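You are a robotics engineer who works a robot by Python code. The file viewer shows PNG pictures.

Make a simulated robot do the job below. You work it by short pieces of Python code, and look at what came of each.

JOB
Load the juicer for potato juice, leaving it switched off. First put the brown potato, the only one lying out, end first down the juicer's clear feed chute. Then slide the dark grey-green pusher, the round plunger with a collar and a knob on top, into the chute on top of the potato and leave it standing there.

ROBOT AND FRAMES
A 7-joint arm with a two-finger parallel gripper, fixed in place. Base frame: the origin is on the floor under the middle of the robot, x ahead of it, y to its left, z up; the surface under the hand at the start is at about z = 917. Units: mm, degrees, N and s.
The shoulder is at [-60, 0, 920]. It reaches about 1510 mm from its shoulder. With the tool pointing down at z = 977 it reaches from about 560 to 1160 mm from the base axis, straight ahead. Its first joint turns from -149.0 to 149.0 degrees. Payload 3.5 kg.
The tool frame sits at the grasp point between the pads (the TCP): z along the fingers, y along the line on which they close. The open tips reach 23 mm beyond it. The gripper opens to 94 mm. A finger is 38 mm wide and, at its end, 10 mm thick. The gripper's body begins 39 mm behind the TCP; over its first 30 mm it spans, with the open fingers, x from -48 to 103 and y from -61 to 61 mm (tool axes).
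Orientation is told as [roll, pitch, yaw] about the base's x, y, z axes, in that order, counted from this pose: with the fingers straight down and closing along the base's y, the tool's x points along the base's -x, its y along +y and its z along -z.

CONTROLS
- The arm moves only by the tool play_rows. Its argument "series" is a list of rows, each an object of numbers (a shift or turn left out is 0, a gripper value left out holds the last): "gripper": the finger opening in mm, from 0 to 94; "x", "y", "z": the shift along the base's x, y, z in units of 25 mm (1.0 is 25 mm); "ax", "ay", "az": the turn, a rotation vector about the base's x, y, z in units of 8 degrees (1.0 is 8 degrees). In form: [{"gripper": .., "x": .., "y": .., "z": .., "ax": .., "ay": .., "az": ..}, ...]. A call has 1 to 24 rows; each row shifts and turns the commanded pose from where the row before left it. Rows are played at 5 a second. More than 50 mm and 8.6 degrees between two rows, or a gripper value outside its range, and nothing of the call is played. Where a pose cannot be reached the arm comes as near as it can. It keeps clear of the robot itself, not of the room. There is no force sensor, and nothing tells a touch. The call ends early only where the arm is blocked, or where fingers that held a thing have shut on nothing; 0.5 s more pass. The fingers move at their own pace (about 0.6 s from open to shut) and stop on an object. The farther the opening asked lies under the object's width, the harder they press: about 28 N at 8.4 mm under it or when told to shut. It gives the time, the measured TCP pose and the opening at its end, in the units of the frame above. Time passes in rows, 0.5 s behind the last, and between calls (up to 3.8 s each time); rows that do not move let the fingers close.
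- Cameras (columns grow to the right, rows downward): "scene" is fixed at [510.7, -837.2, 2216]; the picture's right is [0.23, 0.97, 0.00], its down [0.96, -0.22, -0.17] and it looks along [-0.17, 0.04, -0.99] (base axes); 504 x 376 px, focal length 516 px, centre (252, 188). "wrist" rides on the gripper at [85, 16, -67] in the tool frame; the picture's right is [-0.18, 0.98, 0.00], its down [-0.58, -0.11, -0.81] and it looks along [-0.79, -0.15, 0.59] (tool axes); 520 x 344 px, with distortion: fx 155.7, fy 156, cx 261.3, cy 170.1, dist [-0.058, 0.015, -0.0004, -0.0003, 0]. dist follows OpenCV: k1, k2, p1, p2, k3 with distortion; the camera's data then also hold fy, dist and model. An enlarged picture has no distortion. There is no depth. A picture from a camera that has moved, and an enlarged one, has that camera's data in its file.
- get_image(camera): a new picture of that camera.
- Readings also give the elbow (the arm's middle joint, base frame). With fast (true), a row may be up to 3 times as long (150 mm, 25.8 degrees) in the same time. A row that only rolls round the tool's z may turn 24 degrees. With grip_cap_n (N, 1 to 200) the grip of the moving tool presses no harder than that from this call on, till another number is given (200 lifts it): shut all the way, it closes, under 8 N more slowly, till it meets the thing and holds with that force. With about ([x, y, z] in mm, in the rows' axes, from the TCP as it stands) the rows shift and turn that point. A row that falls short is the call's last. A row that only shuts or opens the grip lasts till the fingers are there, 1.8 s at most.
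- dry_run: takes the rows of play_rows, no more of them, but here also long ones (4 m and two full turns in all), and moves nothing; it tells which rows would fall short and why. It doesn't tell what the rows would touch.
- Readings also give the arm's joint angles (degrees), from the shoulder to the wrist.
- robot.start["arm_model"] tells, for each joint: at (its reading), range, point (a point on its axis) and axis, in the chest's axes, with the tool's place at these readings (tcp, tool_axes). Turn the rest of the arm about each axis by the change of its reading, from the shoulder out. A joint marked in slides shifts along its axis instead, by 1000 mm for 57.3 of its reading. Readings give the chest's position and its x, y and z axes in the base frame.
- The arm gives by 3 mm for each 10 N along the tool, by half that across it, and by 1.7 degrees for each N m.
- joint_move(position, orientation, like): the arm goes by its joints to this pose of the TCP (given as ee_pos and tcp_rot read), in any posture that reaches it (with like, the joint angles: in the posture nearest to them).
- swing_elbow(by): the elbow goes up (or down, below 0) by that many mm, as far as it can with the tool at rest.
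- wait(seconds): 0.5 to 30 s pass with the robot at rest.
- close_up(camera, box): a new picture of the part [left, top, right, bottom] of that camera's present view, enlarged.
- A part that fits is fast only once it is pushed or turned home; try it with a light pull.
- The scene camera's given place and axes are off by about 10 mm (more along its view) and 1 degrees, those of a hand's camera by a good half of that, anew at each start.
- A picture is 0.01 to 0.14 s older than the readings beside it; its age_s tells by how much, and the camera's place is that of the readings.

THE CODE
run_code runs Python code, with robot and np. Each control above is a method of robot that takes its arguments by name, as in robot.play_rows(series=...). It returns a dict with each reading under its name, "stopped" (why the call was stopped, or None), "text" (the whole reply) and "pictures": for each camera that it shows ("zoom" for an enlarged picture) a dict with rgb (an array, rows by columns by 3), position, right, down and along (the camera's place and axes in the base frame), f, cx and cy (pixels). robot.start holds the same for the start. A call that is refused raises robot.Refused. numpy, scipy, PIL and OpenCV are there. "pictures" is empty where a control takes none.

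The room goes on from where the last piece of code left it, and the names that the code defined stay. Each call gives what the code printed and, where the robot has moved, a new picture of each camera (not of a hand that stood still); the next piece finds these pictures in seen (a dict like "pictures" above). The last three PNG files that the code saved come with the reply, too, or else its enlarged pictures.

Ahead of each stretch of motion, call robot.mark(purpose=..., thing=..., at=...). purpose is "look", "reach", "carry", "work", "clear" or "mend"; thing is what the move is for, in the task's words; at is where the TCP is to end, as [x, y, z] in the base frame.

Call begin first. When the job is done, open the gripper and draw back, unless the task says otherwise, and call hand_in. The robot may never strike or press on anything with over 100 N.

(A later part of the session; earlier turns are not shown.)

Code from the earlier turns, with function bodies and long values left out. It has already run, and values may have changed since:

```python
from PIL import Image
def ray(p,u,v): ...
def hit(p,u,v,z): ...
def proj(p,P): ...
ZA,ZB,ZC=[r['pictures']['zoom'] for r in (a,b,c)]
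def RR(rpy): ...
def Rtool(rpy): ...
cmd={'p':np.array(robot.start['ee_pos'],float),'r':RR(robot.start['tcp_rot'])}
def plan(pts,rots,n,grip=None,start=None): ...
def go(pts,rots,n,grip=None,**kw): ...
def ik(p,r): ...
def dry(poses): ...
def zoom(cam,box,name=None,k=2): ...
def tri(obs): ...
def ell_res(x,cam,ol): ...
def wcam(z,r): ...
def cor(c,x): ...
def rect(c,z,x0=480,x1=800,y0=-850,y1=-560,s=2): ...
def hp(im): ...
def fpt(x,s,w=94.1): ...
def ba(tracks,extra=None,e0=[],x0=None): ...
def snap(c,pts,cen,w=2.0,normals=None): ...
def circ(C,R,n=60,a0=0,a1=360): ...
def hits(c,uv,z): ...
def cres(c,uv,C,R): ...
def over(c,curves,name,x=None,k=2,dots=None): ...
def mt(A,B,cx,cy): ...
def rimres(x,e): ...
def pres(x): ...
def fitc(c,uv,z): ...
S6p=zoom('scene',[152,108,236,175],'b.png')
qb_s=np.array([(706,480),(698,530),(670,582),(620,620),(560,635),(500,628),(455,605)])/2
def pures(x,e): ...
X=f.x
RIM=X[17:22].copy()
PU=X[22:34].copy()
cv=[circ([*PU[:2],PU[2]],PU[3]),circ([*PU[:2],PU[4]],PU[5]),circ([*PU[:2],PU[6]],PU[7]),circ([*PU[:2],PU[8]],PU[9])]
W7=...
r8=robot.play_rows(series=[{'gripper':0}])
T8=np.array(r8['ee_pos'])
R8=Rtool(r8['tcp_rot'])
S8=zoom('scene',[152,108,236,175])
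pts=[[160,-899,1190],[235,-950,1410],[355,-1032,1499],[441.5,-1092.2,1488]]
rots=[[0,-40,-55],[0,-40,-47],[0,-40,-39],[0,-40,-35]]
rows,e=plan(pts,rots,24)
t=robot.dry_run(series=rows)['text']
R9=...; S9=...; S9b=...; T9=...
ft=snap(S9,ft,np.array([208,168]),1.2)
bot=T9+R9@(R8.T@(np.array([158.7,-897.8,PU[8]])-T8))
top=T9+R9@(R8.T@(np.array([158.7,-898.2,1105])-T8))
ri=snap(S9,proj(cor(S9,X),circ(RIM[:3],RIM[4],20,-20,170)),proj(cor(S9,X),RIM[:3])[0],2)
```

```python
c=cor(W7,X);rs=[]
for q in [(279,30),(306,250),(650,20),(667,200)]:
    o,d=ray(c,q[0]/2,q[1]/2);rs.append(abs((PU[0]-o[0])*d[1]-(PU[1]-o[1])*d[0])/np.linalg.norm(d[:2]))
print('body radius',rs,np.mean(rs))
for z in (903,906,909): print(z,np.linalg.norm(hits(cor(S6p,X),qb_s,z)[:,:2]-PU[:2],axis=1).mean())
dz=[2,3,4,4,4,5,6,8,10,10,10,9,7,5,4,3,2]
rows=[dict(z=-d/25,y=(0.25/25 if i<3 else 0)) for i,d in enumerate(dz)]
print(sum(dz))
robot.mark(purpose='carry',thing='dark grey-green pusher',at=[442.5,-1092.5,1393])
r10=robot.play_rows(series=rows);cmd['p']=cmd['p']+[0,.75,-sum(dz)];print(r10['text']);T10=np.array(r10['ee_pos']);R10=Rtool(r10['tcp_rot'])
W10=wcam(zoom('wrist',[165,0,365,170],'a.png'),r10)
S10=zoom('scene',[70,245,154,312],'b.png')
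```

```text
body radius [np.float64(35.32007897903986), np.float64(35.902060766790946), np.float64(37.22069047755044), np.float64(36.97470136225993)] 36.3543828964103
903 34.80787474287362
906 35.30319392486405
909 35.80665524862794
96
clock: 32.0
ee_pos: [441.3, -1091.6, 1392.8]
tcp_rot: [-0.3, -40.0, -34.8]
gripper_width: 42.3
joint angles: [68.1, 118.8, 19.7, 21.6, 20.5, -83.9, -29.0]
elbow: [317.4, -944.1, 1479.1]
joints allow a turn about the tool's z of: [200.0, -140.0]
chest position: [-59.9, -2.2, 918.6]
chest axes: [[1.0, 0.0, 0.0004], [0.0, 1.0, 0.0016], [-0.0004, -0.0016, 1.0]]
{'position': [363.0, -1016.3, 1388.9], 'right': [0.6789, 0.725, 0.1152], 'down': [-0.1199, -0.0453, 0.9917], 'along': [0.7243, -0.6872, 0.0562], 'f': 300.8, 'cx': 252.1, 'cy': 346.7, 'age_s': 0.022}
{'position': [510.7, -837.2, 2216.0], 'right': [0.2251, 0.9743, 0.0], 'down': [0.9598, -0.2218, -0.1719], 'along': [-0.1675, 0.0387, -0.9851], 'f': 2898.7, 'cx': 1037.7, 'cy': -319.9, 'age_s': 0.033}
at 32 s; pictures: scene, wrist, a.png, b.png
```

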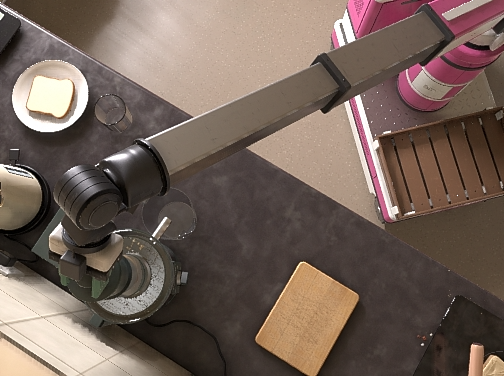

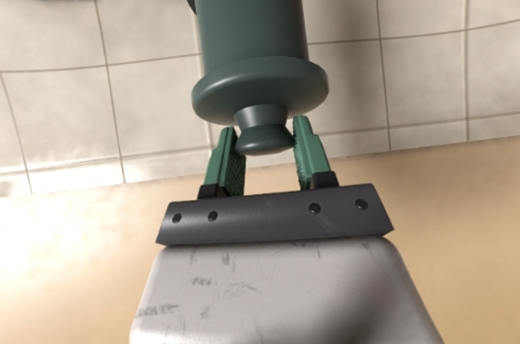

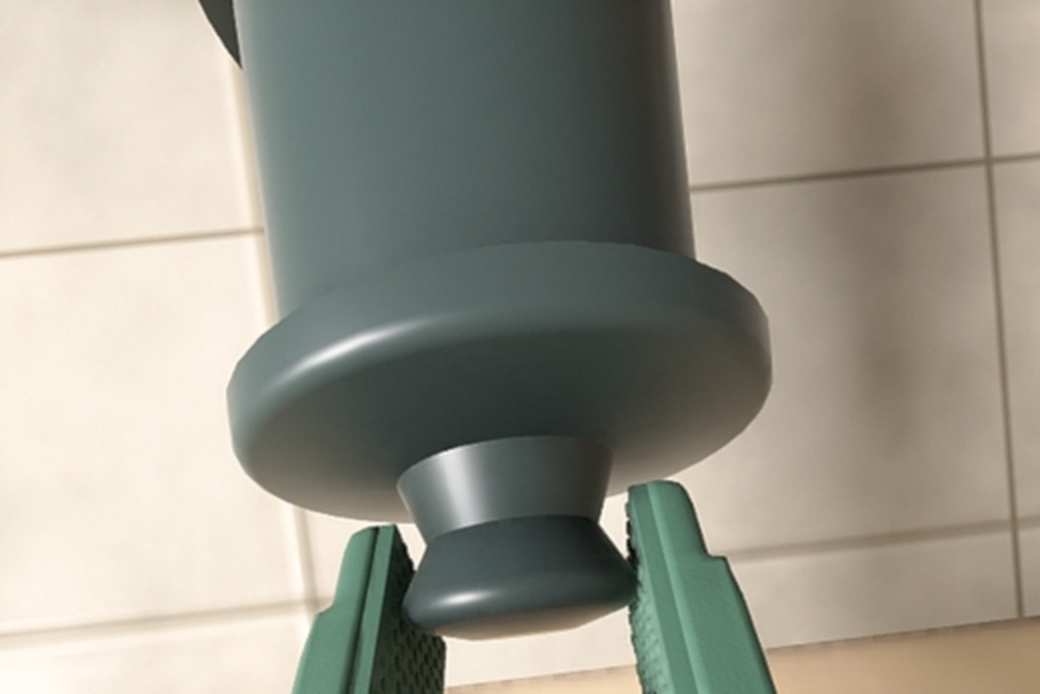

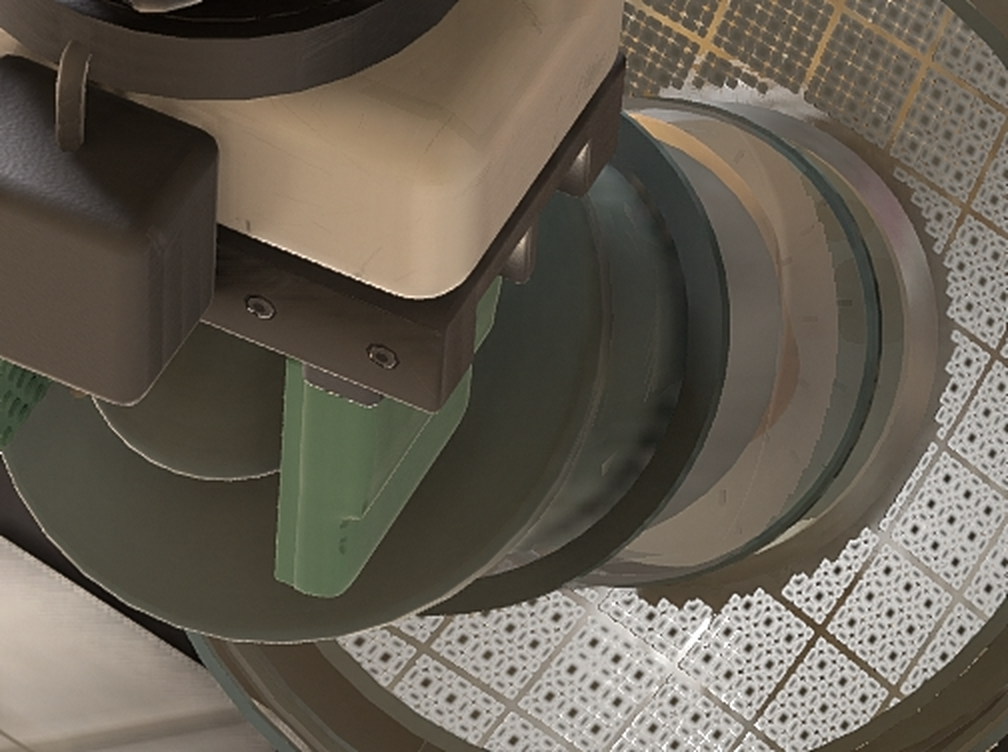

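```python
r11=robot.play_rows(series=[dict(z=-2/25),dict(z=-1/25)]);cmd['p']=cmd['p']+[0,0,-3];print(r11['text'])
pts=[[412,-1071,1412],[275,-975,1415]];rots=[[0,-40,-35],[0,-40,-35]]
rows,e=plan(pts,rots,11,94)
t=robot.dry_run(series=rows)['text'];print(t)
if 'every row' in t:
    robot.mark(purpose='clear',thing='dark grey-green pusher',at=pts[-1])
    r12=robot.play_rows(series=[{'gripper':94}]+rows);cmd.update(e);print(r12['text'])
    W12=wcam(zoom('wrist',[160,0,380,175],'a.png'),r12)
    S12=zoom('scene',[20,180,220,340],'b.png')
```

```text
clock: 32.8
ee_pos: [441.6, -1092.1, 1390.0]
tcp_rot: [-0.3, -40.0, -34.8]
gripper_width: 42.3
joint angles: [68.1, 118.6, 19.6, 21.6, 20.5, -83.8, -29.0]
elbow: [319.3, -943.6, 1474.6]
joints allow a turn about the tool's z of: [200.0, -140.0]
chest position: [-59.9, -2.2, 918.6]
chest axes: [[1.0, 0.0, 0.0004], [0.0, 1.0, 0.0016], [-0.0004, -0.0016, 1.0]]
max step 24.4 0.0
every row is in reach
clock: 36.1
ee_pos: [276.8, -975.1, 1416.4]
tcp_rot: [-0.1, -40.0, -34.9]
gripper_width: 93.9
joint angles: [74.8, 123.8, 16.1, 17.9, 24.3, -90.8, -32.3]
elbow: [165.7, -829.3, 1493.7]
joints allow a turn about the tool's z of: [200.0, -140.0]
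chest position: [-60.0, -1.9, 918.6]
chest axes: [[1.0, 0.0, 0.0006], [0.0, 1.0, 0.0013], [-0.0006, -0.0013, 1.0]]
{'position': [196.7, -900.5, 1412.8], 'right': [0.6788, 0.7248, 0.118], 'down': [-0.1222, -0.0469, 0.9914], 'along': [0.7242, -0.6873, 0.0567], 'f': 292.2, 'cx': 242.2, 'cy': 337.0, 'age_s': 0.023}
{'position': [510.7, -837.2, 2216.0], 'right': [0.2251, 0.9743, 0.0], 'down': [0.9598, -0.2218, -0.1719], 'along': [-0.1675, 0.0387, -0.9851], 'f': 1213.8, 'cx': 562.2, 'cy': 18.8, 'age_s': 0.035}
at 36 s; pictures: scene, wrist, a.png, b.png
```

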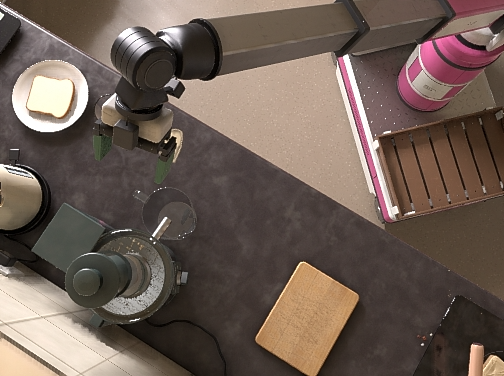

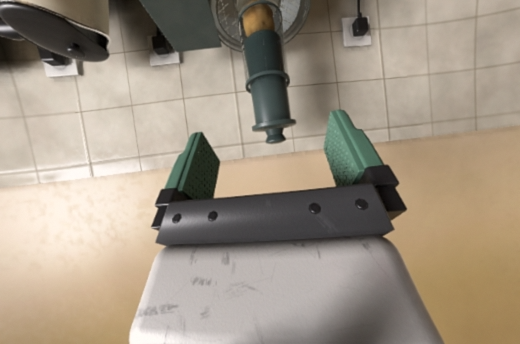

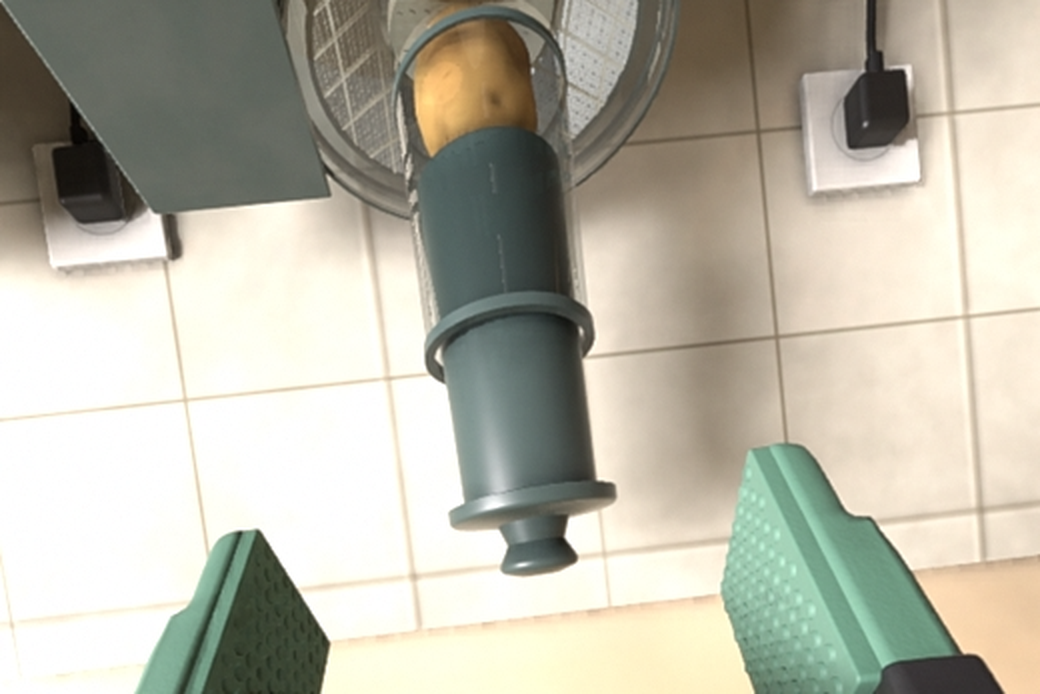

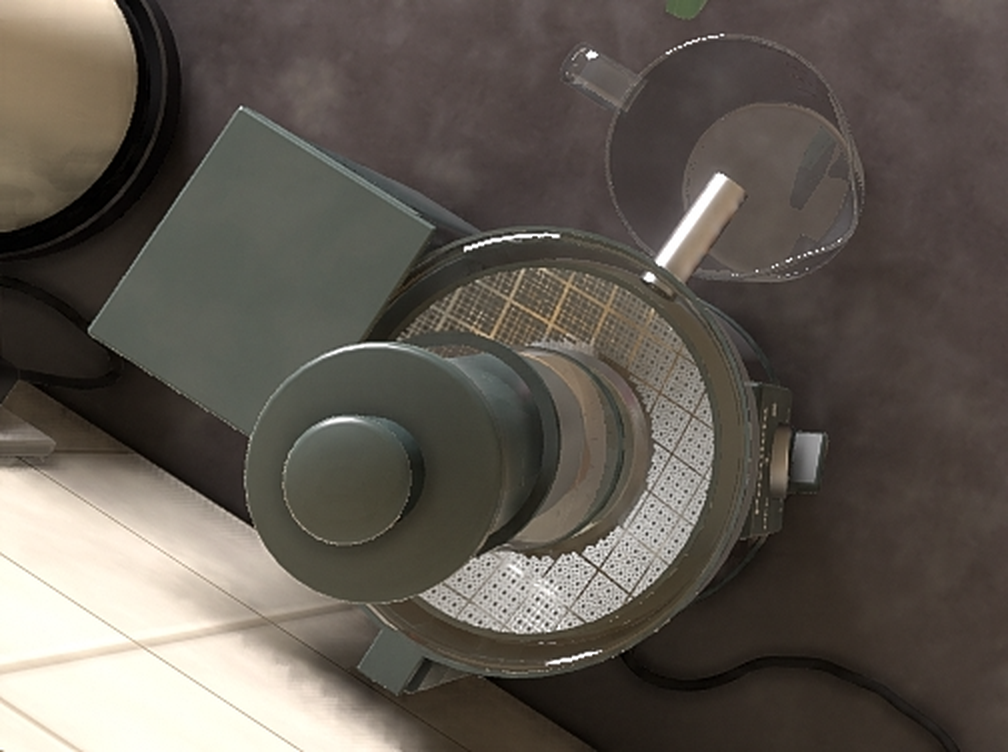

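```python
fo=np.array([(424,172),(440,150),(465,134),(500,126),(530,131),(550,146)])/2
for z in (1178,1182,1186,1190): print(z,(np.linalg.norm(hits(cor(W12,X),fo,z)[:,:2]-RIM[:2],axis=1)))
print('knob',tri([ray(cor(W12,X),539.5/2,562/2),ray(cor(S12,X),348/2,481/2)]))
Image.fromarray(np.hstack([ZA['rgb'],S12['rgb']])).save('a.png')
Wz=zoom('wrist',[212,0,312,66],'b.png')
```

```text
1178 [33.5 30.2 28.1 28.  30.  32.8]
1182 [34.9 33.5 32.7 32.7 33.4 34.2]
1186 [36.9 37.3 37.4 37.4 37.1 36.3]
1190 [39.6 41.3 42.1 42.2 41.2 39. ]
knob (array([  452.8, -1097. ,  1375.7]), [0.0, 0.0])
{'position': [196.7, -900.5, 1412.8], 'right': [0.6788, 0.7248, 0.118], 'down': [-0.1222, -0.0469, 0.9914], 'along': [0.7242, -0.6873, 0.0567], 'f': 743.2, 'cx': 256.0, 'cy': 854.0, 'age_s': 0.023}
at 36 s; pictures: a.png, b.png
```

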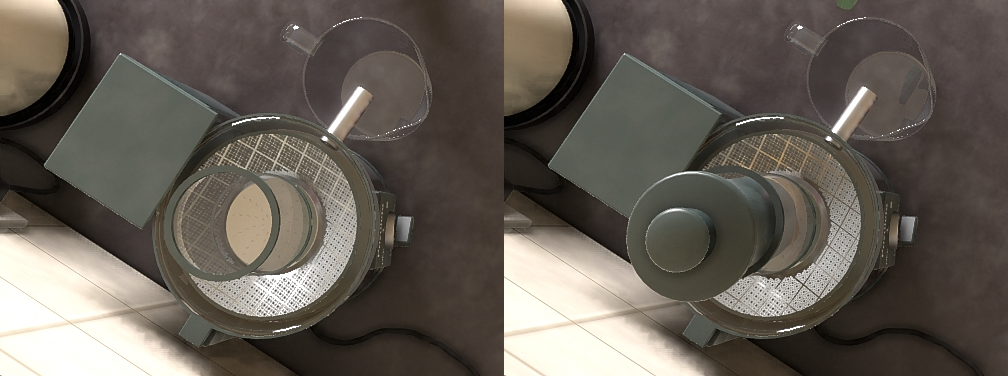

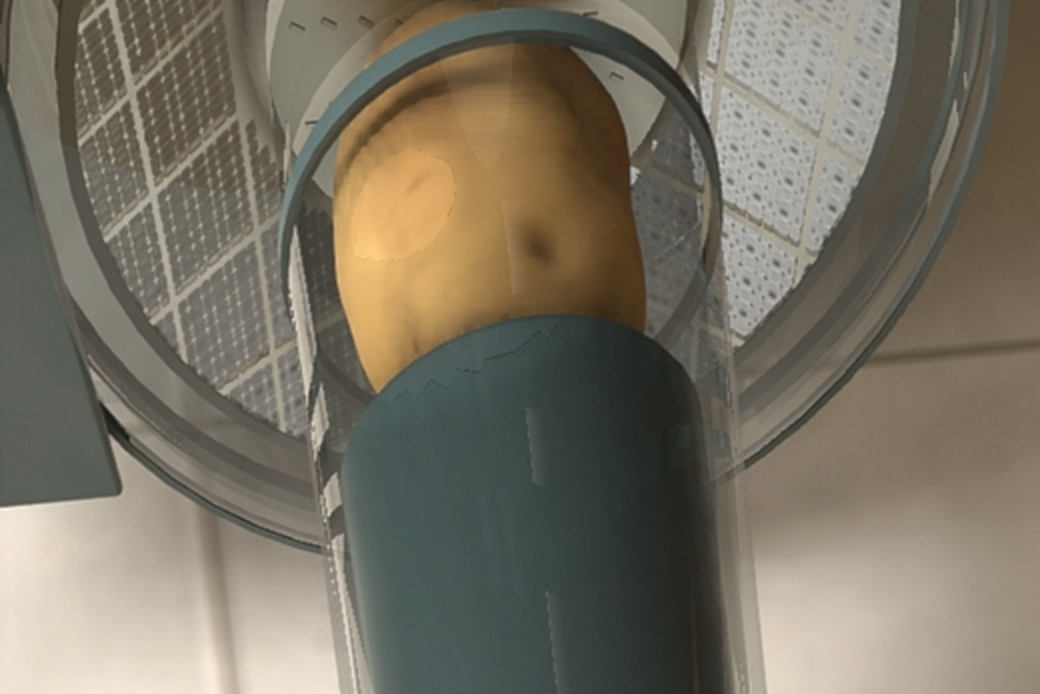

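Request:
hand_in()

```text
Handed in.
```

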